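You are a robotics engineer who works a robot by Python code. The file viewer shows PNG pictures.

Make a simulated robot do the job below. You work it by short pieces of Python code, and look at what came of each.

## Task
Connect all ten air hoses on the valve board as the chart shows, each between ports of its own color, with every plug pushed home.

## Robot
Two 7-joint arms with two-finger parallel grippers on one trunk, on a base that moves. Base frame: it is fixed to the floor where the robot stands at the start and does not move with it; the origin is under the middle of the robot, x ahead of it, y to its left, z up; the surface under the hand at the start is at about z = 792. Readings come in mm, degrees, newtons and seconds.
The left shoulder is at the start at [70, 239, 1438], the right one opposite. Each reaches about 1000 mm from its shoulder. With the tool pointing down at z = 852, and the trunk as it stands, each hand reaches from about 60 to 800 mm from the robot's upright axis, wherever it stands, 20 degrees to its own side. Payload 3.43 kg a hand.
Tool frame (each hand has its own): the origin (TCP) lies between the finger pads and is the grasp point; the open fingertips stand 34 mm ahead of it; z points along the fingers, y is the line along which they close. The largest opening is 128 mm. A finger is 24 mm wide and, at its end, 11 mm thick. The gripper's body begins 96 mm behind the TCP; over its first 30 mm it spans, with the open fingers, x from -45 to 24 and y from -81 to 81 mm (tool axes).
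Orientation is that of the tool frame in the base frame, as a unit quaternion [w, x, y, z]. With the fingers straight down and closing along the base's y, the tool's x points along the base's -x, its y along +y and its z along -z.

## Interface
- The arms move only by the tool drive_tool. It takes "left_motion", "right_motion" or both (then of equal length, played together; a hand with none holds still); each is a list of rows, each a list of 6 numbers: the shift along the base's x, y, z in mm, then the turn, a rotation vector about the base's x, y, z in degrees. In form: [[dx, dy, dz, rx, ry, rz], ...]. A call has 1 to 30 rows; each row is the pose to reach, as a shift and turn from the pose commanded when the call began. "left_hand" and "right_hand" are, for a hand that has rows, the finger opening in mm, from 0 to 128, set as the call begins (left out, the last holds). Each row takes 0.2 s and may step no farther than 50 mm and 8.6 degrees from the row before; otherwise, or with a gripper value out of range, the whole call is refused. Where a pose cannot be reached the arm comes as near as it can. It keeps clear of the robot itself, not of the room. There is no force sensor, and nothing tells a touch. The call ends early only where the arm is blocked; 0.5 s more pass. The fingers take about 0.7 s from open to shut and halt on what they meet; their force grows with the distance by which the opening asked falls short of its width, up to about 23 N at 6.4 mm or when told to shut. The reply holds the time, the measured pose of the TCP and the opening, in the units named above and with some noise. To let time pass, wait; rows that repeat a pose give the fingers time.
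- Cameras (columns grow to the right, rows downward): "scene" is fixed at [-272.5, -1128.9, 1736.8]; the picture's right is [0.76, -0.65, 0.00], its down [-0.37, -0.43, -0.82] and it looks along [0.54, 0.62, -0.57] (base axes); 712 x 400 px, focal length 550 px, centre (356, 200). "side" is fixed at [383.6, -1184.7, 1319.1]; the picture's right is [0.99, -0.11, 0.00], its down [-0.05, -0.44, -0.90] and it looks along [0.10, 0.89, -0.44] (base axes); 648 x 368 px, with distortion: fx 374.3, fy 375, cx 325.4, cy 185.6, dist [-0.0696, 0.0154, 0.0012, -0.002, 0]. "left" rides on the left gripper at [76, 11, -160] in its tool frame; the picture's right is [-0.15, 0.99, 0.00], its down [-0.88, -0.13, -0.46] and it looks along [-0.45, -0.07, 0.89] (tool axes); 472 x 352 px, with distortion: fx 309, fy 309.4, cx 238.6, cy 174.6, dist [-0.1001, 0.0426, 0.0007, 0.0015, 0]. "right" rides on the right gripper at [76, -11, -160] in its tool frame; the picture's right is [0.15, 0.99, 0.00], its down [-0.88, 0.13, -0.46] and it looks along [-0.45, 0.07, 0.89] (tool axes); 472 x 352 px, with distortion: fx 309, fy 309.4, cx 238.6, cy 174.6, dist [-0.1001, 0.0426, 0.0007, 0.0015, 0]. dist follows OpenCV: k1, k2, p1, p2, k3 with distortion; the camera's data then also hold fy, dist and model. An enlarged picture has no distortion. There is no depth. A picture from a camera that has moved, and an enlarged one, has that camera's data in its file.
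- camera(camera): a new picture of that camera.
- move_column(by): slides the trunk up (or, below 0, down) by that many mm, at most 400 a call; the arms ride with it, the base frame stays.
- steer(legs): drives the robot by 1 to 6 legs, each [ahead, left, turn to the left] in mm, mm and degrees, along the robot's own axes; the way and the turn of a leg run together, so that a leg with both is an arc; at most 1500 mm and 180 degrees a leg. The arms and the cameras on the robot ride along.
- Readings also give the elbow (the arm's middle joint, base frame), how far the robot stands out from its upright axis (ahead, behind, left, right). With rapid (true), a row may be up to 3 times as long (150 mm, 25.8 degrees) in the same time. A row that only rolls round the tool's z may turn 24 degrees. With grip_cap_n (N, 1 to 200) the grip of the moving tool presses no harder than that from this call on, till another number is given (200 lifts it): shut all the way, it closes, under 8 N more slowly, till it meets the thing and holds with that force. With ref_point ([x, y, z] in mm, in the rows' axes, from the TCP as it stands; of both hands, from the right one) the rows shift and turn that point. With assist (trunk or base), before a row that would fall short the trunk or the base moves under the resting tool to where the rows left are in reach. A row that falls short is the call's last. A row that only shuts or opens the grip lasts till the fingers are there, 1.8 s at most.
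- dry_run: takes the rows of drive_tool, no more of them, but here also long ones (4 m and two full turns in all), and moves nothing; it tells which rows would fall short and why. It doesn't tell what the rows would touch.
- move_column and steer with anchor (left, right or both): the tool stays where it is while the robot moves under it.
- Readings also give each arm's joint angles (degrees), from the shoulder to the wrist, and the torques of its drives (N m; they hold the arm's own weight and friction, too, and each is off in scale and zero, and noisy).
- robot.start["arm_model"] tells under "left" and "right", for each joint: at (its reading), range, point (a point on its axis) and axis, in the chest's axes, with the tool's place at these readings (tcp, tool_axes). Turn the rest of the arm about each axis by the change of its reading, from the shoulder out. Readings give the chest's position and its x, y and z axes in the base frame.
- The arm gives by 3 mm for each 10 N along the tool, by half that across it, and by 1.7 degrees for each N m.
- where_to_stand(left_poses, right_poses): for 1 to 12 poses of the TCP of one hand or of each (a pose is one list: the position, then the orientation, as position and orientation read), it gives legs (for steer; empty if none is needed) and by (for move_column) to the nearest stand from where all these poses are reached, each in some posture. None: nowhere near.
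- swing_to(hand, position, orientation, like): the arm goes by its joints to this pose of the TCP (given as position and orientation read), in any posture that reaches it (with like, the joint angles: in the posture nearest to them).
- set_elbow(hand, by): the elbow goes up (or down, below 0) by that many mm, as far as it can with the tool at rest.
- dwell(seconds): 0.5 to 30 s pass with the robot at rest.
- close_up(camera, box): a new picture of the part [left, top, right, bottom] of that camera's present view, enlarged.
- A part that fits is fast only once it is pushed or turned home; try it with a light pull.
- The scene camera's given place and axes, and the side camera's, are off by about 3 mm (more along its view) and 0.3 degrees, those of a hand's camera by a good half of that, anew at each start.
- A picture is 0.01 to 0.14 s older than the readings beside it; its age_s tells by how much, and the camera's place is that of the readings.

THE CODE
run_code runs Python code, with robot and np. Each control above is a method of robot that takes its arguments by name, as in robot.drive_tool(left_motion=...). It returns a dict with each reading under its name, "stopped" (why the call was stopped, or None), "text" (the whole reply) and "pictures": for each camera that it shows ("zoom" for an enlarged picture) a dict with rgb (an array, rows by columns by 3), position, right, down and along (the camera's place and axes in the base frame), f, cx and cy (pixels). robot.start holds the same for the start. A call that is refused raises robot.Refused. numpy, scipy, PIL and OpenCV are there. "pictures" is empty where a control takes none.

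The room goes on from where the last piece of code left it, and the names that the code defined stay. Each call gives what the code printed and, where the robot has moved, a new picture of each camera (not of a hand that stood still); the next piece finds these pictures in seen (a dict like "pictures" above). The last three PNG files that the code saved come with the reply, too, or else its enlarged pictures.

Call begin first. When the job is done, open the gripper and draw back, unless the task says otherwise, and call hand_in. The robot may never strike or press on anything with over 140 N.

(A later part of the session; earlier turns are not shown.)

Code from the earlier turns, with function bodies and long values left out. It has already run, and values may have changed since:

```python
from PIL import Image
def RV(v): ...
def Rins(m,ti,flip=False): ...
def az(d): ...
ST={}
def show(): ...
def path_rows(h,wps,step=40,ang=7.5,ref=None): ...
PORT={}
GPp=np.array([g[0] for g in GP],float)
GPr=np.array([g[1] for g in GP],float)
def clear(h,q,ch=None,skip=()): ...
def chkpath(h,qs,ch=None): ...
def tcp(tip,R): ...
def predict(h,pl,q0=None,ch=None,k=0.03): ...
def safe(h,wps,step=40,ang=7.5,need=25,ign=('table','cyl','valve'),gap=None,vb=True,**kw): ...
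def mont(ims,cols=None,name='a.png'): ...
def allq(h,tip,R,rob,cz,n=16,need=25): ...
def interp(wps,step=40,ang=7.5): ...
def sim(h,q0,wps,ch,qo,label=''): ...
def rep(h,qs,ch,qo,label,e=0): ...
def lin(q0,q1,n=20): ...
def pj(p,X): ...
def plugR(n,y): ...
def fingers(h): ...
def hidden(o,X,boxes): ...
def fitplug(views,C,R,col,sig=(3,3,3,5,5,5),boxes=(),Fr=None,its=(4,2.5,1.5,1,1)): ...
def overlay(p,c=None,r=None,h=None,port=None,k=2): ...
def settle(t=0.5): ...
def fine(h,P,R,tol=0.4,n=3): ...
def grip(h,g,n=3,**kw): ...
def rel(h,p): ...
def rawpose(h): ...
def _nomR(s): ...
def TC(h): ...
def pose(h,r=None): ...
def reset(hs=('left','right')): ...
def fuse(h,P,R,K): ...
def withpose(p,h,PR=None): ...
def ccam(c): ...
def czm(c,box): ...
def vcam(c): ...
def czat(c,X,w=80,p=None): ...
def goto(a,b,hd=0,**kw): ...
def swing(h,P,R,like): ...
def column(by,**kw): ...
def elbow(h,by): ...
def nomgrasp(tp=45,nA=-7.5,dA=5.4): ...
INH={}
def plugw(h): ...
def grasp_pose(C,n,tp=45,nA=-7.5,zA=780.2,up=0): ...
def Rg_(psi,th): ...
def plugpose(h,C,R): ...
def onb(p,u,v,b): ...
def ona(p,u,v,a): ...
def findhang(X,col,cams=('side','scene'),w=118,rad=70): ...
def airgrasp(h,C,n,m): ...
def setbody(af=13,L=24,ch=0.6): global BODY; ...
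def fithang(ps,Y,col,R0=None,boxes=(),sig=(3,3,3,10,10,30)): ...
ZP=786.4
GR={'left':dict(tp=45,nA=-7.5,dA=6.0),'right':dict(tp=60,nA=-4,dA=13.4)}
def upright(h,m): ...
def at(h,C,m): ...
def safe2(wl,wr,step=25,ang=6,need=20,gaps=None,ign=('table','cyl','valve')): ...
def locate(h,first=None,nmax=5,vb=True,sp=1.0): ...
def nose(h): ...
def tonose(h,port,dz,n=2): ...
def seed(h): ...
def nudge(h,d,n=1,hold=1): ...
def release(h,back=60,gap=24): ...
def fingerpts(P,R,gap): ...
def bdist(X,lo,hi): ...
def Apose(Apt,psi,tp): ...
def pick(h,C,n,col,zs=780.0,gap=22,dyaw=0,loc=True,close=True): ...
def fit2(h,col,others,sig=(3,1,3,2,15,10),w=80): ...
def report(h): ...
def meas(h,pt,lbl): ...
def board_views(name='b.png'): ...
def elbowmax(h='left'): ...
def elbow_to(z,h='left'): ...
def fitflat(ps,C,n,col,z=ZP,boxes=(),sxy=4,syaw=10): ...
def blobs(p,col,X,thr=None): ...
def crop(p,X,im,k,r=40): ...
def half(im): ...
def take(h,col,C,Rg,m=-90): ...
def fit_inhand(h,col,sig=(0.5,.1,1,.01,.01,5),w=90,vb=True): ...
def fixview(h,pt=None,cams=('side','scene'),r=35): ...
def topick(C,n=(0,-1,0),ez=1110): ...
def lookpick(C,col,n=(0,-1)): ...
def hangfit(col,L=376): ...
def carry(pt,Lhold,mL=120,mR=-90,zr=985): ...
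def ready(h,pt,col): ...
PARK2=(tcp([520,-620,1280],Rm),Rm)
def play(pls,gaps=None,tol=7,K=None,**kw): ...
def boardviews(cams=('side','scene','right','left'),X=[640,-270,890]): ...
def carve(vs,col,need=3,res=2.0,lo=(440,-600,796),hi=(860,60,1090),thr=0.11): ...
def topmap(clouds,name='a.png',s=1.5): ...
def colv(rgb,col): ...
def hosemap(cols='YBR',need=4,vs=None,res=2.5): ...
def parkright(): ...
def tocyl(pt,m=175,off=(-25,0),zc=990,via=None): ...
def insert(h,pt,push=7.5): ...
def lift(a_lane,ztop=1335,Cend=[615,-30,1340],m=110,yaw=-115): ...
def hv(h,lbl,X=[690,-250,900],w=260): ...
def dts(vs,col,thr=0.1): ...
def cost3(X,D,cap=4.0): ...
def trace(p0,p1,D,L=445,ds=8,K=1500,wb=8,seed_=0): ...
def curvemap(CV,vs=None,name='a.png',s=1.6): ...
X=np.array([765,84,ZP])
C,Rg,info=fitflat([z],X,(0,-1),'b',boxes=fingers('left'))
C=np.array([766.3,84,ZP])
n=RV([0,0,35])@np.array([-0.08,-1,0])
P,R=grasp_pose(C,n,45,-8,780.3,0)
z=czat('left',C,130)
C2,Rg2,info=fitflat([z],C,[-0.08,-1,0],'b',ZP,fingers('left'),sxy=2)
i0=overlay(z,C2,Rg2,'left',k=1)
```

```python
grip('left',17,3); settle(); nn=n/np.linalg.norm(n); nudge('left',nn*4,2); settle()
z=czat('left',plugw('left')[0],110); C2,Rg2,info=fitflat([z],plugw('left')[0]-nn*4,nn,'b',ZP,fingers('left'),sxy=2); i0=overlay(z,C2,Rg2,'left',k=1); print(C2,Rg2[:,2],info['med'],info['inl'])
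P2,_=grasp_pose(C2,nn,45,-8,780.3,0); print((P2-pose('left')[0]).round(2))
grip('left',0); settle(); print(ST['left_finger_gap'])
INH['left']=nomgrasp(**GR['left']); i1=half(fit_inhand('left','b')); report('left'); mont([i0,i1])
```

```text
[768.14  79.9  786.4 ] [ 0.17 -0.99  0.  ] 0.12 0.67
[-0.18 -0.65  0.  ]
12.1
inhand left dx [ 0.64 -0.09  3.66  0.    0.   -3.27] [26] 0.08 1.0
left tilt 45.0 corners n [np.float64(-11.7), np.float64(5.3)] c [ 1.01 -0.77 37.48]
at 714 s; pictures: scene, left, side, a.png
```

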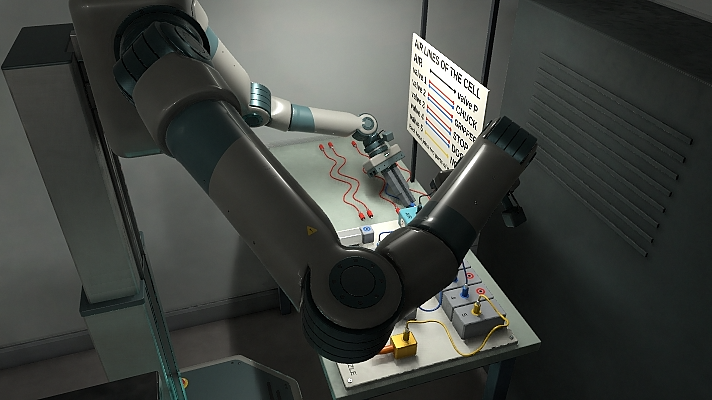

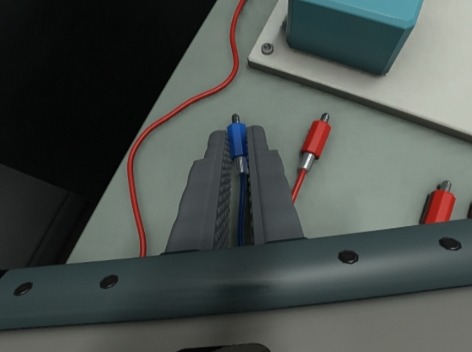

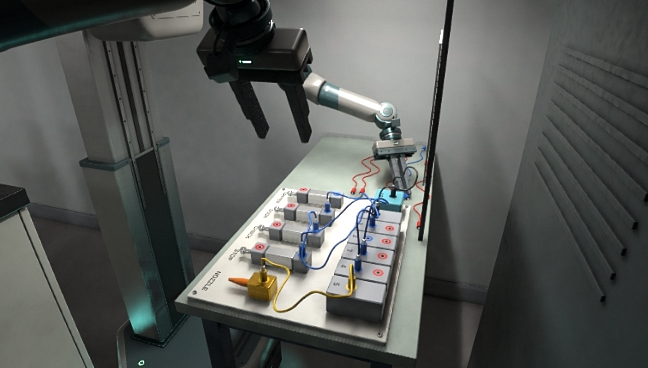

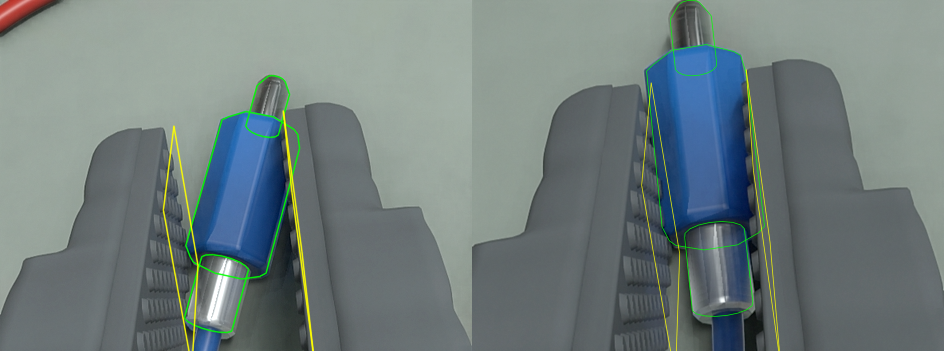

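```python
grip('left',17,3); settle(); nudge('left',nn*4.2,2); settle()
z=czat('left',plugw('left')[0],110); C2,Rg2,info=fitflat([z],C2,Rg2[:,2],'b',ZP,fingers('left'),sxy=2); i0=overlay(z,C2,Rg2,'left',k=1); print(C2,Rg2[:,2],info['med'],info['inl'])
P2,_=grasp_pose(C2,nn,45,-8,780.3,0); print((P2-pose('left')[0]).round(2))
grip('left',0); settle(); print(ST['left_finger_gap'])
INH['left']=nomgrasp(**GR['left']); i1=half(fit_inhand('left','b')); report('left'); mont([i0,i1])
```

```text
[770.32  75.73 786.4 ] [ 0.18 -0.98 -0.  ] 0.08 0.8
[-0.13 -1.2   0.  ]
12.2
inhand left dx [ 0.49 -0.08  3.03  0.    0.   -1.96] [23] 0.11 1.0
left tilt 45.0 corners n [np.float64(-11.0), np.float64(5.9)] c [ 0.46 -0.76 37.14]
at 718 s; pictures: scene, left, side, a.png
```

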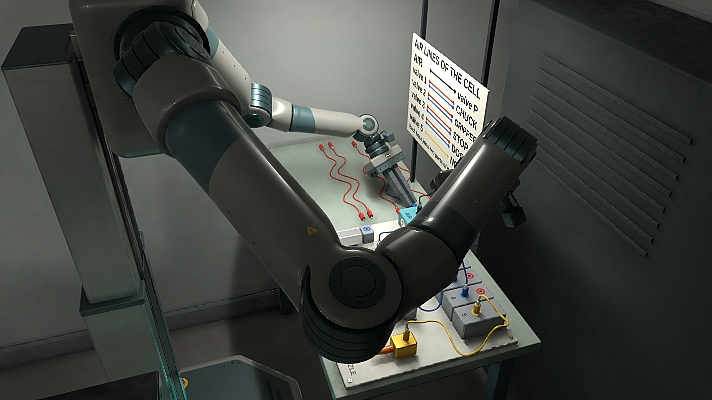

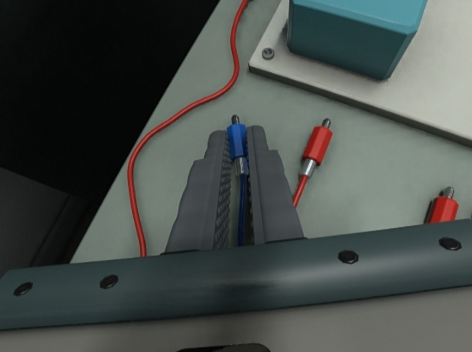

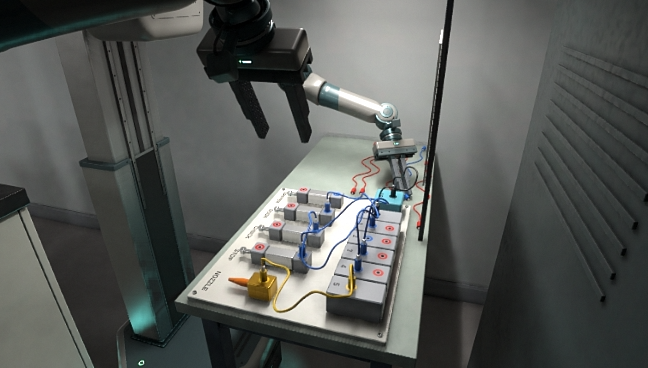

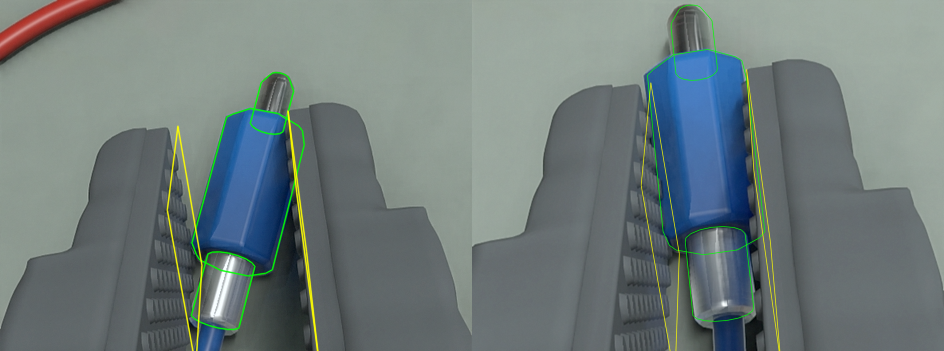

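```python
grip('left',36,4); settle(1)
z=czat('left',plugw('left')[0],130); C2,Rg2,info=fitflat([z],C2,[0,-1,0],'b',ZP,fingers('left'),sxy=4); i0=overlay(z,C2,Rg2,'left',k=1); print(C2,Rg2[:,2],info['med'],info['inl'])
P2,_=grasp_pose(C2,nn,45,-4,780.3,0); d=P2-pose('left')[0]; print(d.round(2))
if info['inl']>0.5 and np.linalg.norm(d)<12:
    nudge('left',d,3); settle(); grip('left',22,3); grip('left',0); settle(); print(ST['left_finger_gap'])
    INH['left']=nomgrasp(**GR['left']); i1=half(fit_inhand('left','b')); report('left'); mont([i0,i1])
else: mont([i0])
```

```text
[772.15  75.23 786.4 ] [ 0.15 -0.99 -0.  ] 0.25 0.62
[ 3.72 -5.15  0.  ]
11.9
inhand left dx [0. 0. 0. 0. 0. 0.] [0] None 0
left tilt 45.0 corners n [np.float64(-8.0), np.float64(9.0)] c [-2.03 -0.68 35.34]
at 725 s; pictures: scene, left, side, a.png
```

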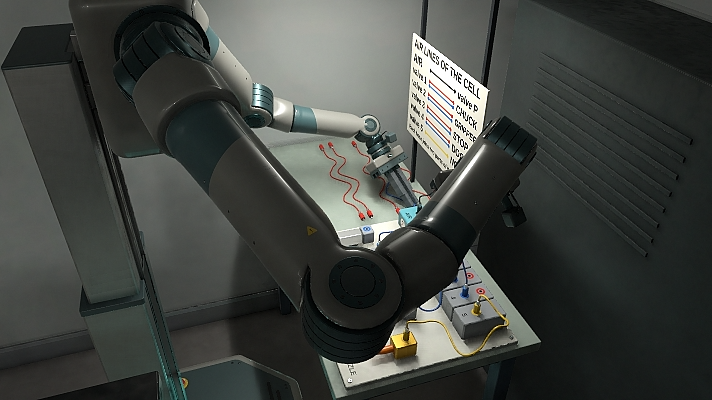

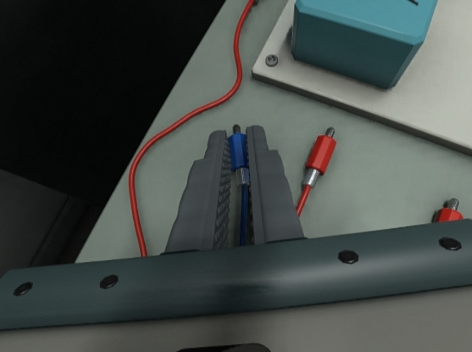

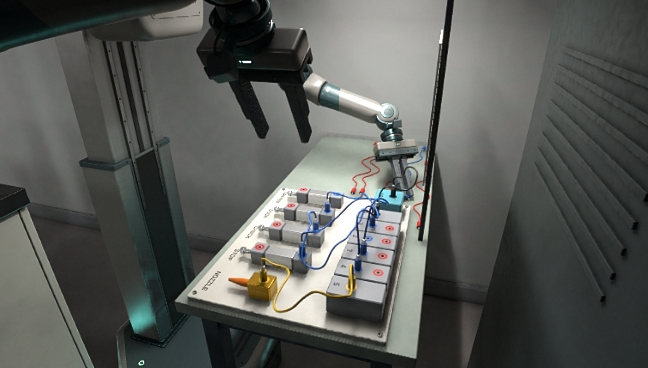

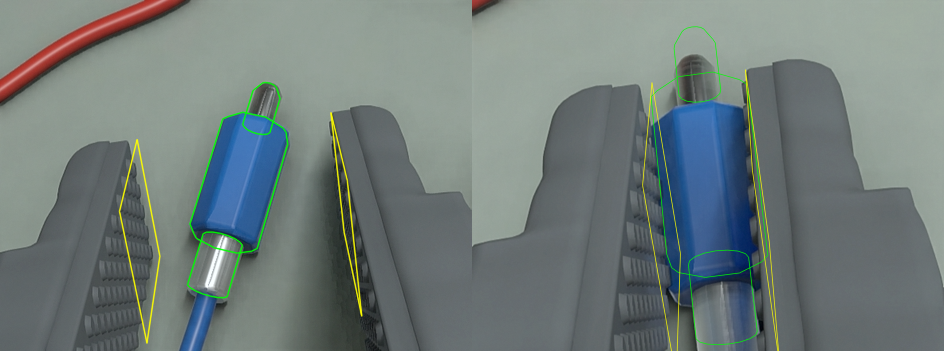

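```python
grip('left',34,4); settle(1)
z=czat('left',plugw('left')[0],130); C2,Rg2,info=fitflat([z],C2,Rg2[:,2],'b',ZP,fingers('left'),sxy=4); i0=overlay(z,C2,Rg2,'left',k=1); print(C2,Rg2[:,2],info['med'],info['inl'])
P2,_=grasp_pose(C2,nn,45,-7.3,780.3,0); d=P2-pose('left')[0]; print(d.round(2))
if info['inl']>0.5 and np.linalg.norm(d)<12:
    nudge('left',d,3); settle(); grip('left',22,3); grip('left',0); settle(); print(ST['left_finger_gap'])
    INH['left']=nomgrasp(**GR['left']); i1=half(fit_inhand('left','b')); report('left'); mont([i0,i1])
else: mont([i0])
```

```text
[773.65  77.42 786.4 ] [ 0.18 -0.98 -0.  ] 0.25 0.62
[-0.17  5.04  0.  ]
11.8
inhand left dx [ 0.37 -0.07  2.07  0.    0.   -0.12] [22] 0.12 1.0
left tilt 45.0 corners n [np.float64(-10.1), np.float64(6.9)] c [-0.3  -0.75 36.55]
at 731 s; pictures: scene, left, side, a.png
```

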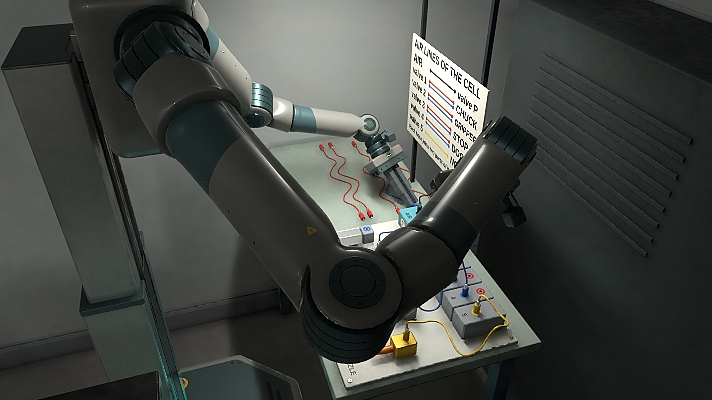

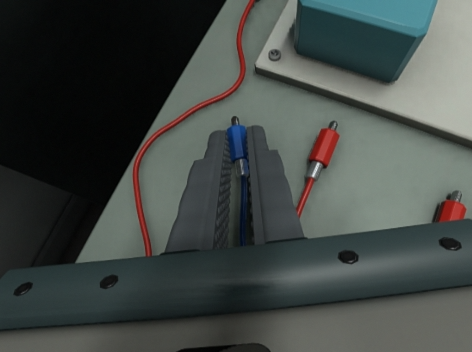

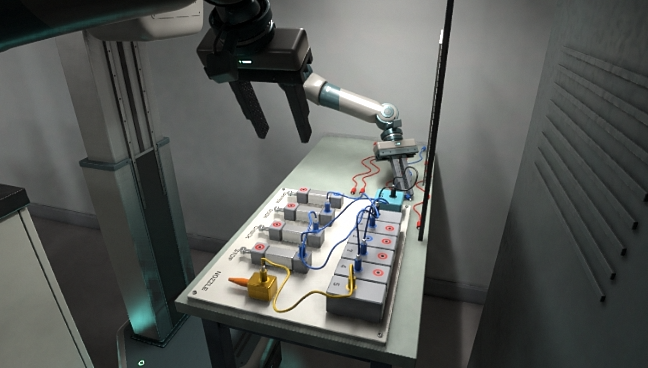

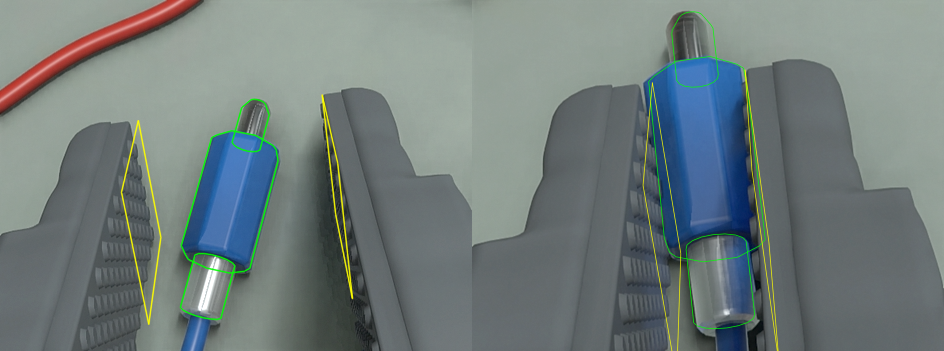

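```python
def liftw(al,yaw=-60,ztop=1335):
    h='left'; P,R=pose(h); Ra=Rg_(yaw,45); C0=plugw(h)[0]
    w=[(P+[-8,0,30],R),(plugpose(h,[al,C0[1]+10,900],Ra),Ra),(plugpose(h,[al,80,ztop-170],Ra),Ra)]
    R2=Rg_((yaw-95)/2,45); w.append((plugpose(h,[al-45,55,ztop-50],R2),R2))
    R3=Rg_(-95,45); w.append((plugpose(h,[630,50,ztop-20],R3),R3))
    R4=Rg_(-115,45); w.append((plugpose(h,[570,50,ztop-5],R4),R4))
    return w
def tryw(h,w,step=20):
    pl=path_rows(h,w,step,7.5); qs,e=predict(h,pl); print(chkpath(h,qs),round(e,1),np.min(qs,0).round(),np.max(qs,0).round(),qs[-1].round()); return qs
R1=Rg_(125,-22)
for al,yaw in [(745,-60),(735,-65),(720,-70)]:
    tryw('left',liftw(al,yaw)+[(plugpose('left',[580,-10,1325],R1),R1),at('left',[615,-30,1340],110)])
print([j['range'] for j in robot.start['arm_model']['left']['joints']] if 'joints' in robot.start['arm_model']['left'] else robot.start['arm_model']['left'])
```

```text
{'wall': 64, 'chart': 25, 'post2': 24, 'table': 20, 'valve': 73, 'lamp': 33} 0.0 [  20.   23.  -58.   61.   70. -107.    4.] [ 85.  52. -20. 131. 120. -56. 156.] [ 72.  52. -50. 128.  94. -72.   4.]
{'wall': 64, 'chart': 25, 'post2': 24, 'table': 20, 'valve': 73, 'lamp': 33} 0.0 [  21.   23.  -58.   61.   72. -107.    4.] [ 85.  52. -22. 131. 121. -56. 151.] [ 72.  52. -50. 128.  94. -72.   4.]
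{'wall': 64, 'chart': 25, 'post2': 24, 'table': 20, 'valve': 73, 'lamp': 33} 0.0 [  21.   23.  -58.   61.   72. -107.    4.] [ 86.  52. -23. 131. 121. -56. 149.] [ 72.  52. -50. 128.  94. -72.   4.]
{'at': [114.45, -23.53, 146.55, 99.46, 67.74, 43.71, 125.27], 'range': [[-66.0, 170.0], [-23.0, 147.0], [-147.0, 147.0], [2.0, 144.0], [-164.0, 164.0], [-115.0, 115.0], [-172.0, 172.0]], 'point': [[64.1, 165.1, 0.4], [64.1, 241.3, 0.3], [171.1, 190.0, 49.6], [438.9, 86.9, 142.8], [512.1, 137.4, 73.9], [604.6, 266.3, -91.1], [605.0, 266.3, -146.1]], 'axis': [[0.0, -1.0, 0.0013], [-0.4176, 0.0012, 0.9086], [-0.8331, 0.3988, -0.3834], [0.0725, 0.7658, 0.639], [-0.404, -0.5632, 0.7208], [-0.8164, 0.5774, -0.0065], [-0.007, 0.0014, 1.0]], 'slides': [False, False, False, False, False, False, False], 'tcp': [606.3, 266.0, -327.1], 'tool_axes': [[-1.0, 0.0, -0.007], [0.0, 1.0, -0.0014], [0.007, -0.0014, -1.0]]}
at 731 s; pictures: none, as the robot has not moved
```

```python
W=liftw(742,-62)
print(safe('left',W[:3],step=18,need=18))
mont([czat('scene',np.array([740,200,850.]),260),czat('side',np.array([740,200,900.]),200)])
```

```text
left pred [ 37.  41. -21. 106.  77. -82. 154.] got [ 36.  39. -18. 107.  76. -84. 154.] {'wall': 115, 'chart': 25, 'post2': 24, 'table': 20, 'valve': 73} el [ 379.  372. 1190.]
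True
at 736 s; pictures: scene, left, side, a.png
```

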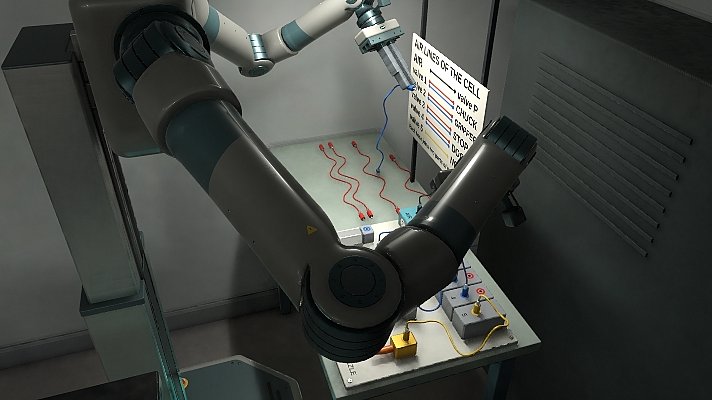

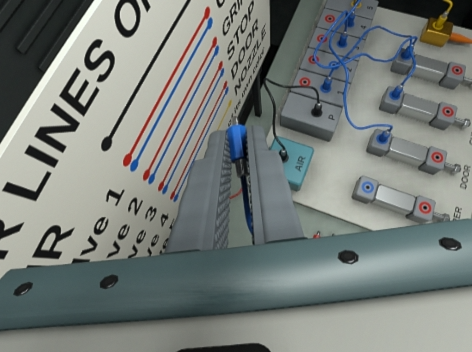

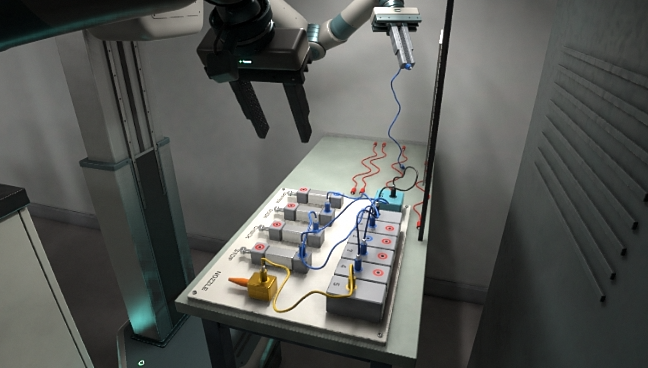

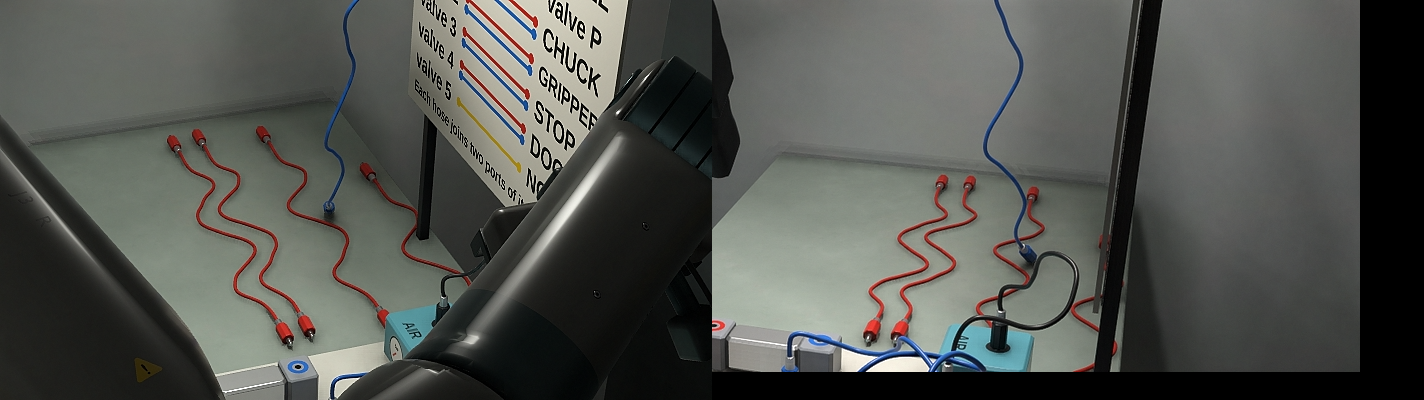

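```python
def lift2(W):
    if not safe('left',W,step=16): return False
    R1=Rg_(125,-22)
    return safe('left',[(plugpose('left',[580,-10,1325],R1),R1),at('left',[615,-30,1340],110)],step=15,ang=5)
if lift2(W[3:]):
    settle(3); r=hangfit('b')
```

```text
left pred [  62.   46.  -34.  108.  121. -102.  132.] got [  62.   47.  -35.  109.  121. -101.  132.] {'wall': 87, 'chart': 55, 'post2': 51, 'lamp': 96} el [ 442.  411. 1328.]
left pred [ 77.  54. -57. 129.  96. -68.   4.] got [ 70.  51. -46. 129.  93. -74.   5.] {'wall': 53, 'post2': 117, 'lamp': 33} el [ 438.  425. 1364.]
[647.05 -47.46 966.44] [-0.05 -0.05 -1.  ] 0.05 0.91 0.35
at 754 s; pictures: scene, left, side, b.png
```

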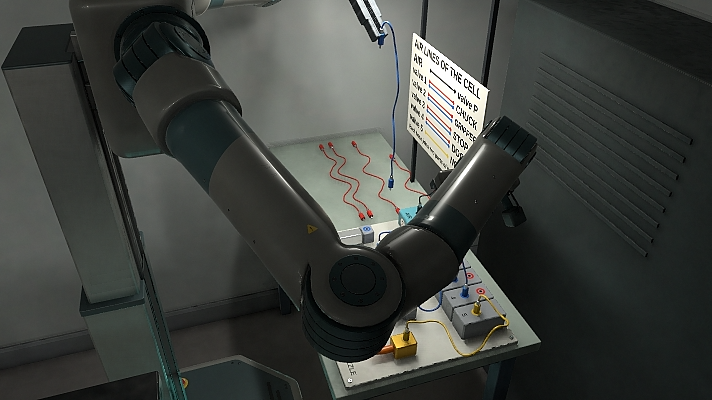

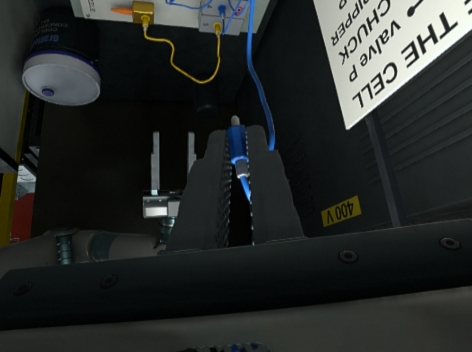

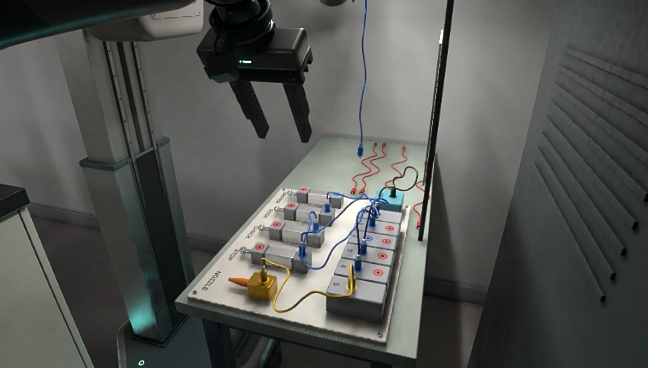

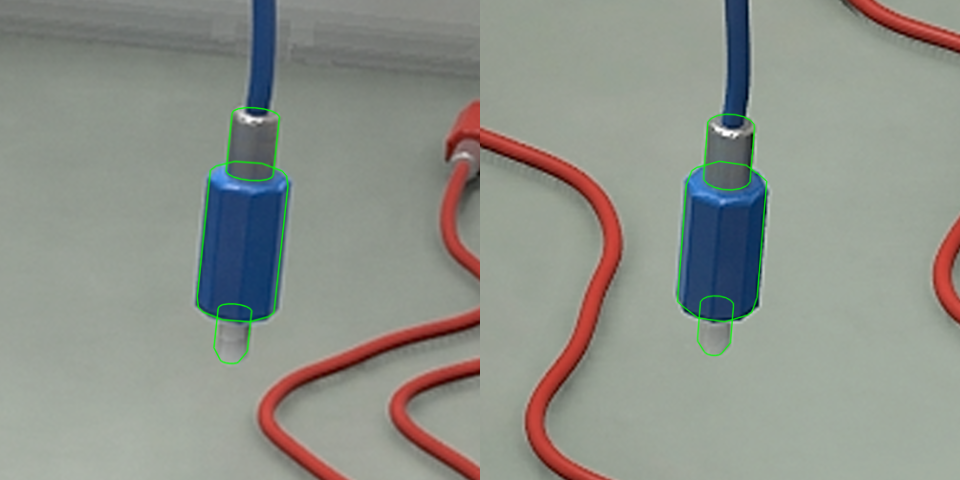

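```python
ok=take('right','b',r[0],r[1]); print(ok)
X=PORT['2b']
for m in [-150,-165,-180]:
    print(m); tryw('right',[at('right',[660,-150,1010],(m-90)/2),at('right',[705,-253,1000],m),at('right',X+[0,0,12],m)])
```

```text
locate right ['Gb', 'Gr'] d [ 0.46 -0.24  0.26 -0.   -0.02  0.04] sd [0.3  0.44 0.47] res 0.02
[-0.49  0.27 -0.1 ] 0.09 0.85
resid [ 0.48 -0.51 -0.48] 0.1 0.86
gap 12.3
inhand right dx [ 0.06 -0.07  0.36  0.   -0.    0.99] [22] 0.02 1.0
right tilt 30.2 corners n [np.float64(-4.4), np.float64(7.6)] c [ 1.93  0.29 31.04]
True
-150
{'chart': 80, 'post1': 86, 'table': 72, 'cyl': 90, 'valve': 9} 0.0 [ 29.  18. -62.  95.  29. -80. -22.] [ 46.  34. -51. 114.  61. -61.  28.] [ 29.  30. -56.  96.  29. -61.  23.]
-165
{'chart': 81, 'post1': 88, 'table': 72, 'cyl': 88, 'valve': 9} 0.0 [ 28.  18. -62.  96.  19. -88. -21.] [ 45.  30. -51. 116.  60. -67.  43.] [ 28.  27. -56.  97.  19. -67.  41.]
-180
{'chart': 81, 'post1': 88, 'table': 72, 'cyl': 87, 'valve': 9} 0.0 [ 28.  17. -62.  95.  11. -97. -20.] [ 45.  26. -51. 117.  60. -75.  57.] [ 28.  24. -57.  97.  11. -75.  57.]
at 765 s; pictures: scene, right, side, a.png
```

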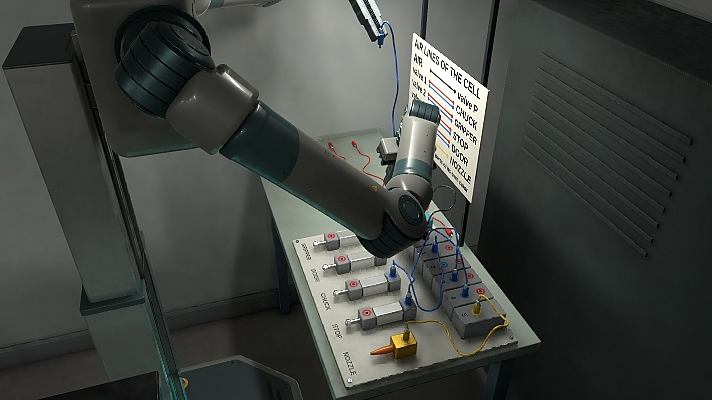

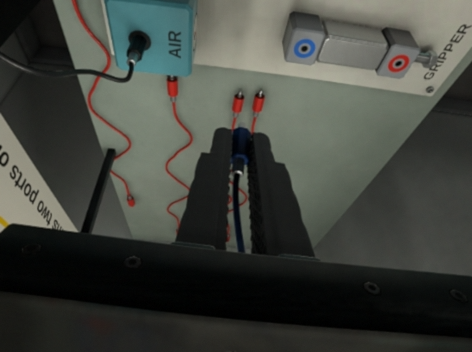

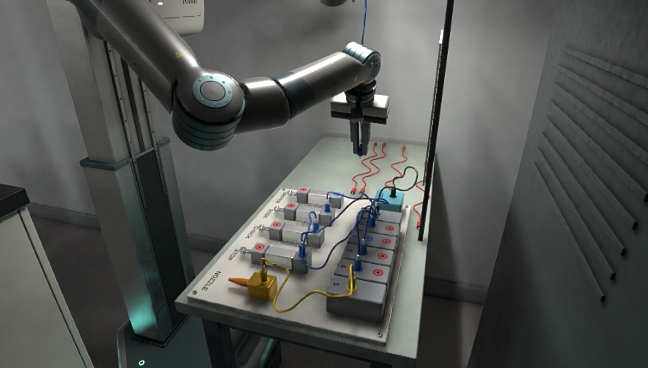

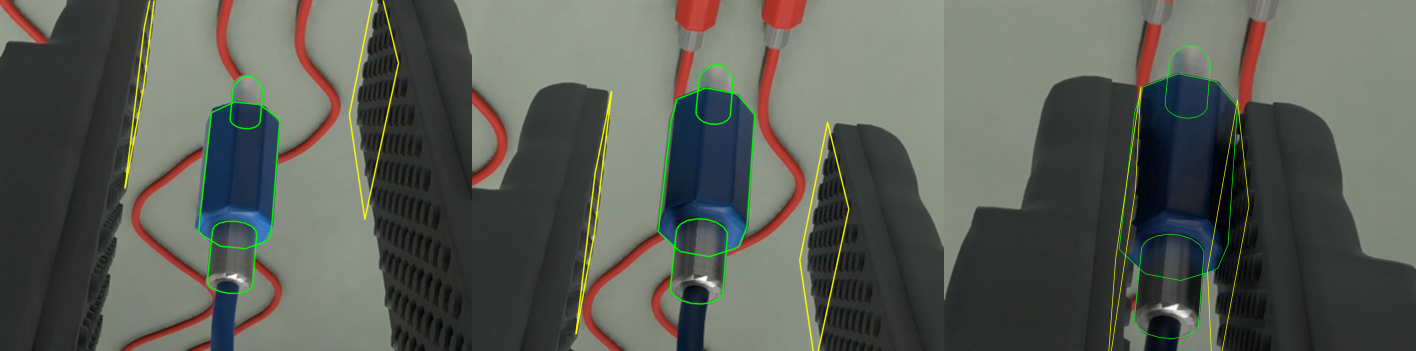

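```python
m=-165
ok=safe2([at('left',[660,-10,1230],110),at('left',[700,-20,1130],115)],[at('right',[668,-160,1015],-125),at('right',[701,-253,985],m)],step=18)
settle(1); locate('right','2b')
mont([czat('right',PORT['2b']+[0,0,30],220),czat('scene',np.array([690,-200,950.]),260),czat('side',np.array([690,-200,950.]),200)])
```

```text
{'Lwall': 58, 'Lchart': 75, 'Rchart': 79} [ 50.  48. -55. 115.  75. -59. -10.] [ 30.  28. -47. 115.  24. -88.  39.]
locate right ['2b', '3r', '2r', '1r'] d [-0.26  0.19  0.41  0.    0.02  0.07] sd [0.3  0.26 0.34] res 0.07
at 770 s; pictures: scene, right, left, side
```

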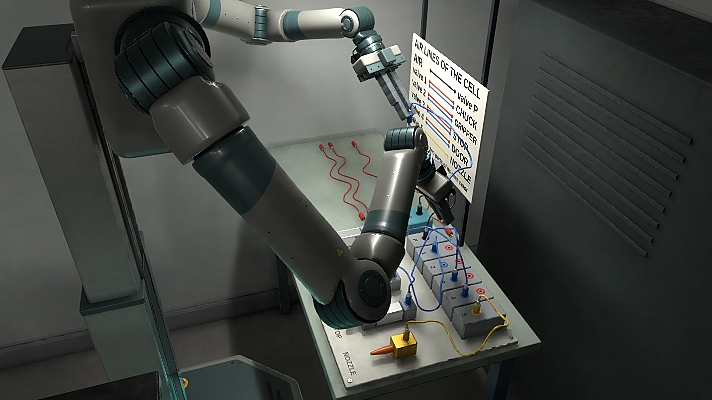

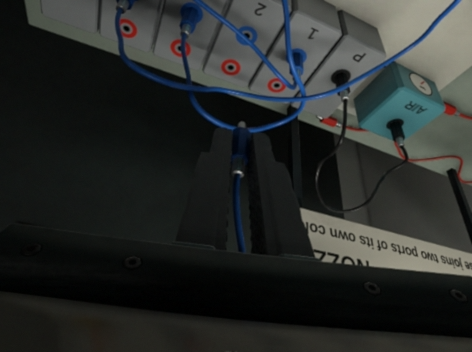

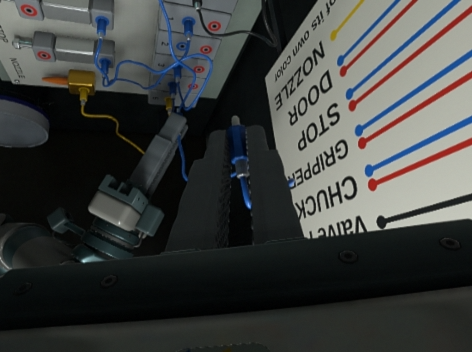

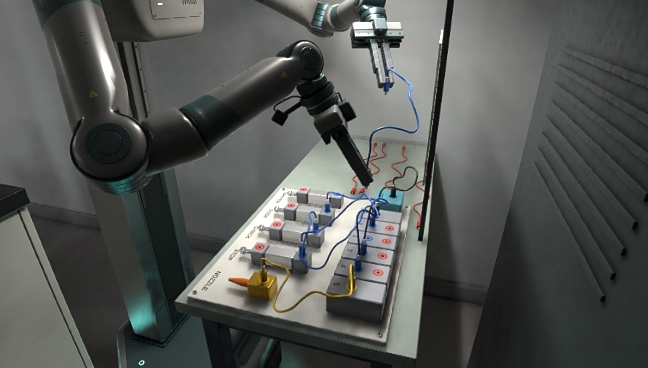

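```python
ok=safe2([at('left',[690,-20,1100],115),at('left',[690,-20,1085],115)],[at('right',[701,-253,938],m),at('right',[711,-253,914],m)],step=10)
settle(1); locate('right','2b')
mont([czat('right',PORT['2b']+[0,0,40],220),czat('scene',np.array([700,-253,900.]),130),czat('side',np.array([700,-253,900.]),110)],name='a.png')
```

```text
{'Lwall': 78, 'Lchart': 75} [ 45.  48. -56. 114.  72. -55. -12.] [ 27.  27. -50. 105.  20. -77.  37.]
locate right ['2b', '3r', '2r', '4r', '1r'] d [ 0.24 -0.47 -0.55 -0.01 -0.05  0.11] sd [0.19 0.16 0.18] res 0.06
at 773 s; pictures: scene, right, left, side
```

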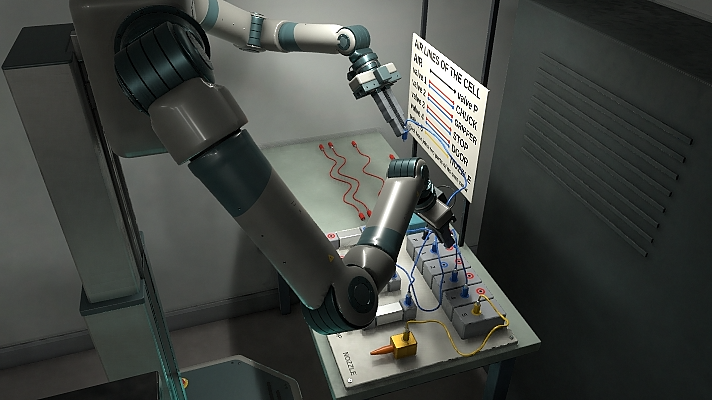

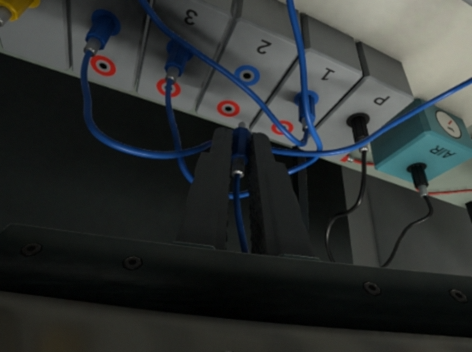

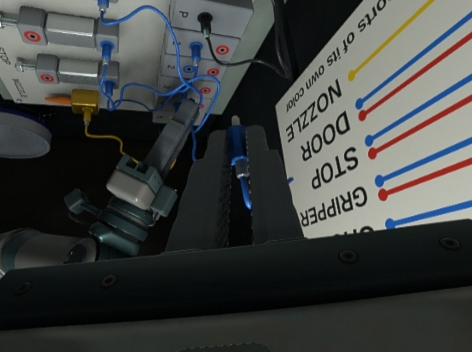

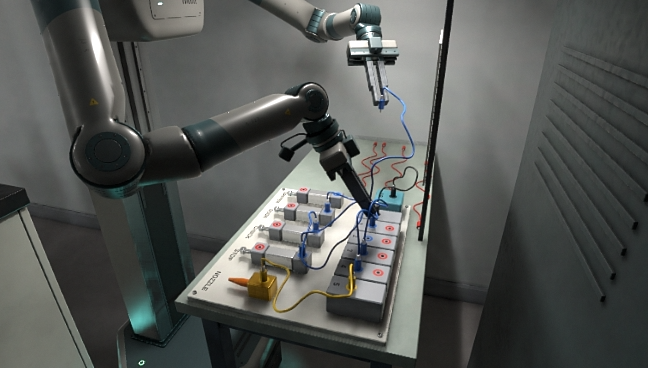

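```python
ok=safe2([at('left',[690,-25,1075],115),at('left',[690,-25,1065],115)],[at('right',[713,-253,895],m),at('right',PORT['2b']+[0,0,33],m)],step=8)
ready('right','2b','b')
```

```text
{} [ 44.  47. -57. 113.  70. -53. -13.] [ 25.  26. -50. 100.  18. -72.  37.]
locate right ['3r', '4r'] d [ 0.27 -0.03  0.17  0.01 -0.   -0.  ] sd [0.43 0.17 0.37] res 0.01
inhand right dx [-0.02 -0.03  0.16  0.   -0.   -0.4 ] [21] 0.05 1.0
right tilt 30.2 corners n [np.float64(-4.6), np.float64(7.5)] c [ 2.    0.33 31.18]
[-0.06 -0.18 12.28]
at 776 s; pictures: scene, right, left, side, a.png
```

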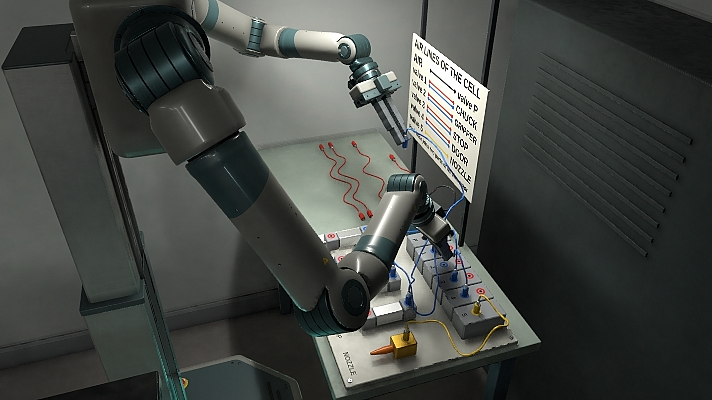

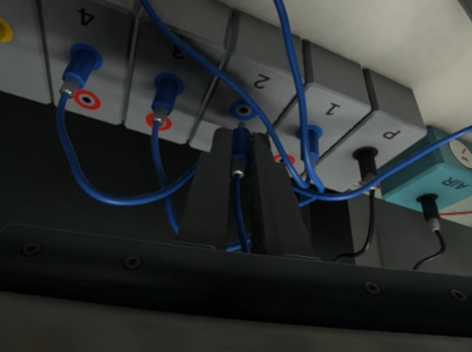

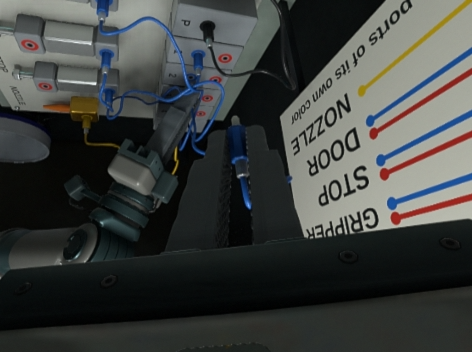

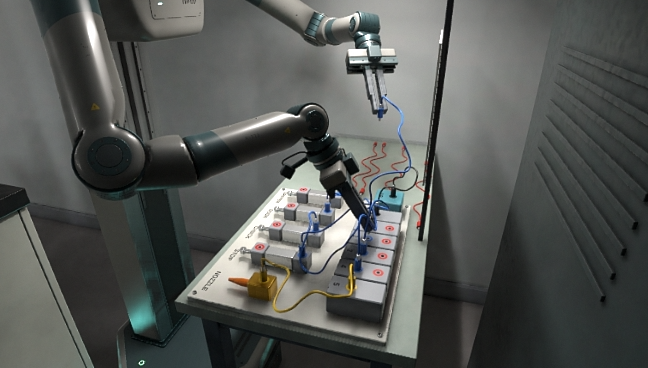

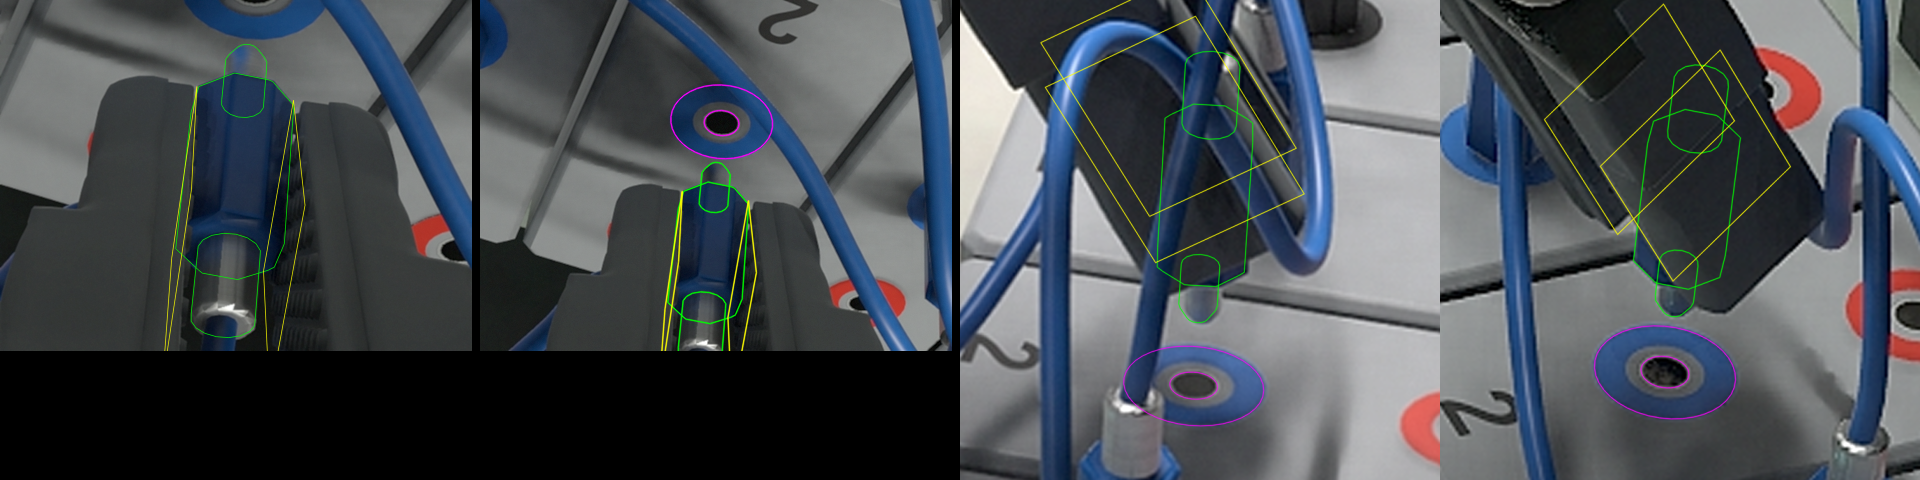

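```python
r=insert('right','2b'); print(r)
```

```text
locate right ['2b', '3r', '4r'] d [-0.3   0.14  0.24  0.02  0.01 -0.03] sd [0.21 0.14 0.2 ] res 0.03
above [-0.3   0.15  4.24]
in cmd -4.0 nose [-0.4  -0.03 -2.23] dtq [-0.8  0.8 -0.7 -1.3 -0.1 -0.   0. ]
push cmd -16.5 nose [-0.88  0.28 -8.55] dtq [-6.1  1.6 -3.  -5.4  0.5 -0.6 -0. ]
pull cmd -6.3 nose [-0.14  0.1  -9.22] dtq [ 6.5  0.9  2.9  2.6 -1.3  0.9 -0.1]
True
at 785 s; pictures: scene, right, side, i.png
```

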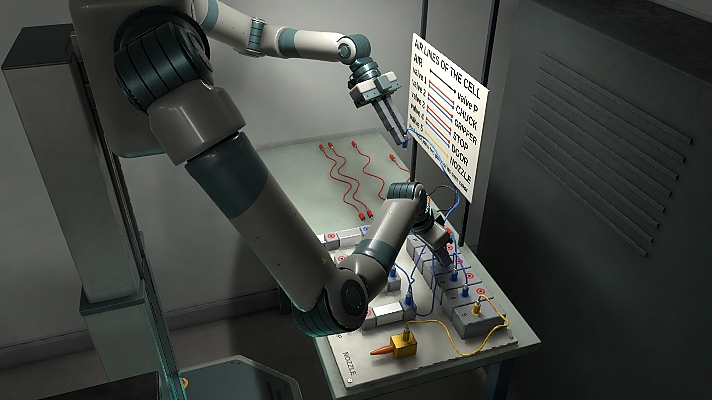

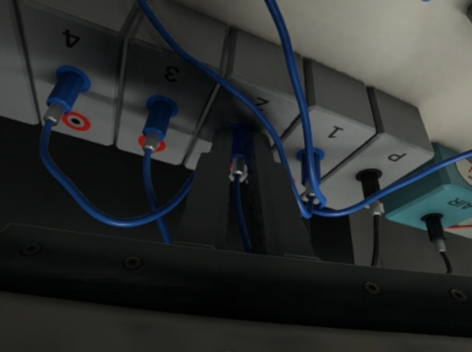

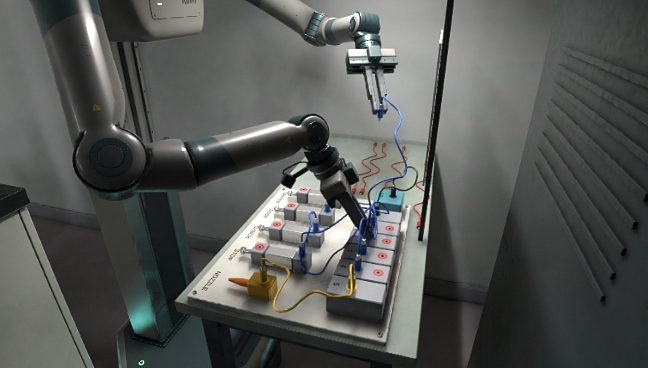

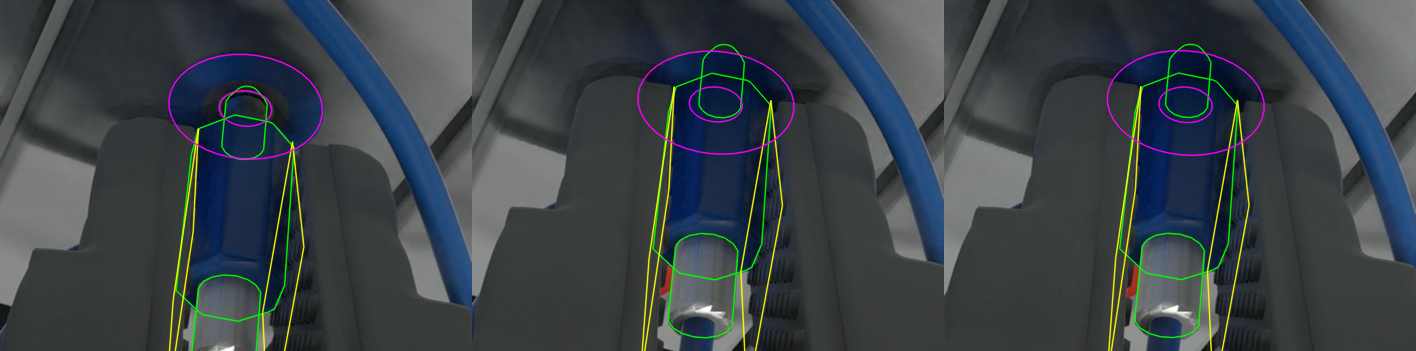

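```python
release('right',110,gap=20)
mont([czat('scene',np.array([700,-253,900.]),160),czat('side',np.array([700,-253,900.]),130)],name='a.png')
```

```text
at 788 s; pictures: scene, right, side, a.png
```

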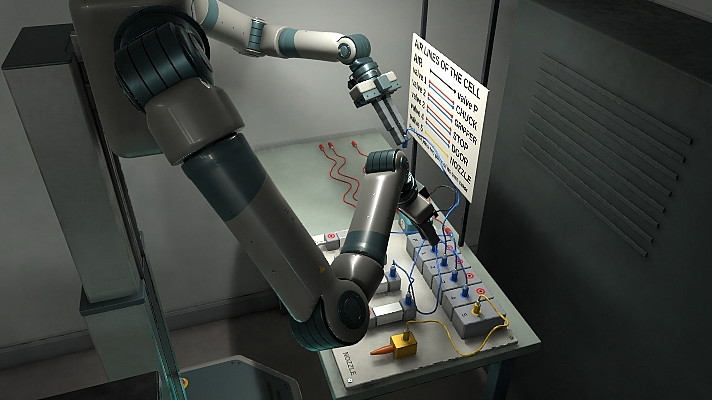

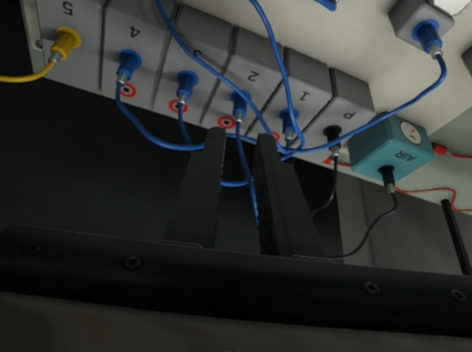

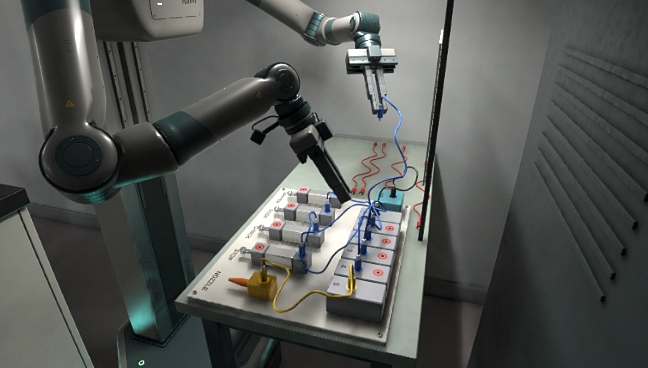

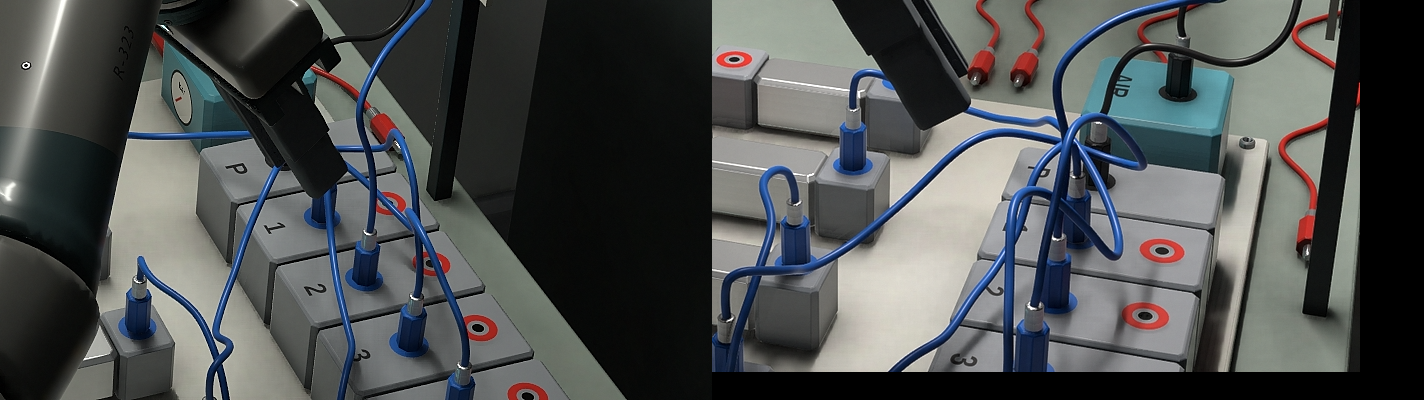

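```python
P,R=pose('right')
if safe('right',[(P-R[:,2]*50+[0,-30,10],R),(tcp([600,-400,1080],Rins(az(-130),30)),Rins(az(-130),30)),PARK2],step=30):
    if tocyl('Gb',via=[at('left',[610,-30,1040],130)]): ready('left','Gb','b')
```

```text
right pred [ 34.  92. -26. 102. 125. -91. -76.] got [ 31.  92. -23. 103. 125. -90. -76.] {} el [ 182. -797. 1466.]
left pred [  4.  24. -55. 115. -20. -71.  58.] got [  3.  24. -53. 115. -20. -70.  57.] {'wall': 80, 'chart': 103, 'table': 81, 'cyl': 32, 'valve': 94} el [ 200.  255. 1044.]
locate left ['Gb', '1r', '2r', '3r'] d [-0.16  0.59 -0.36 -0.06  0.    0.02] sd [0.52 0.09 0.36] res 0.04
inhand left dx [ 0.09 -0.06 -0.03  0.    0.   -1.37] [22] 0.08 1.0
left tilt 45.0 corners n [np.float64(-10.0), np.float64(6.9)] c [-0.26 -0.74 36.47]
[-1.4   0.89 12.92]
at 799 s; pictures: scene, right, left, side, a.png
```

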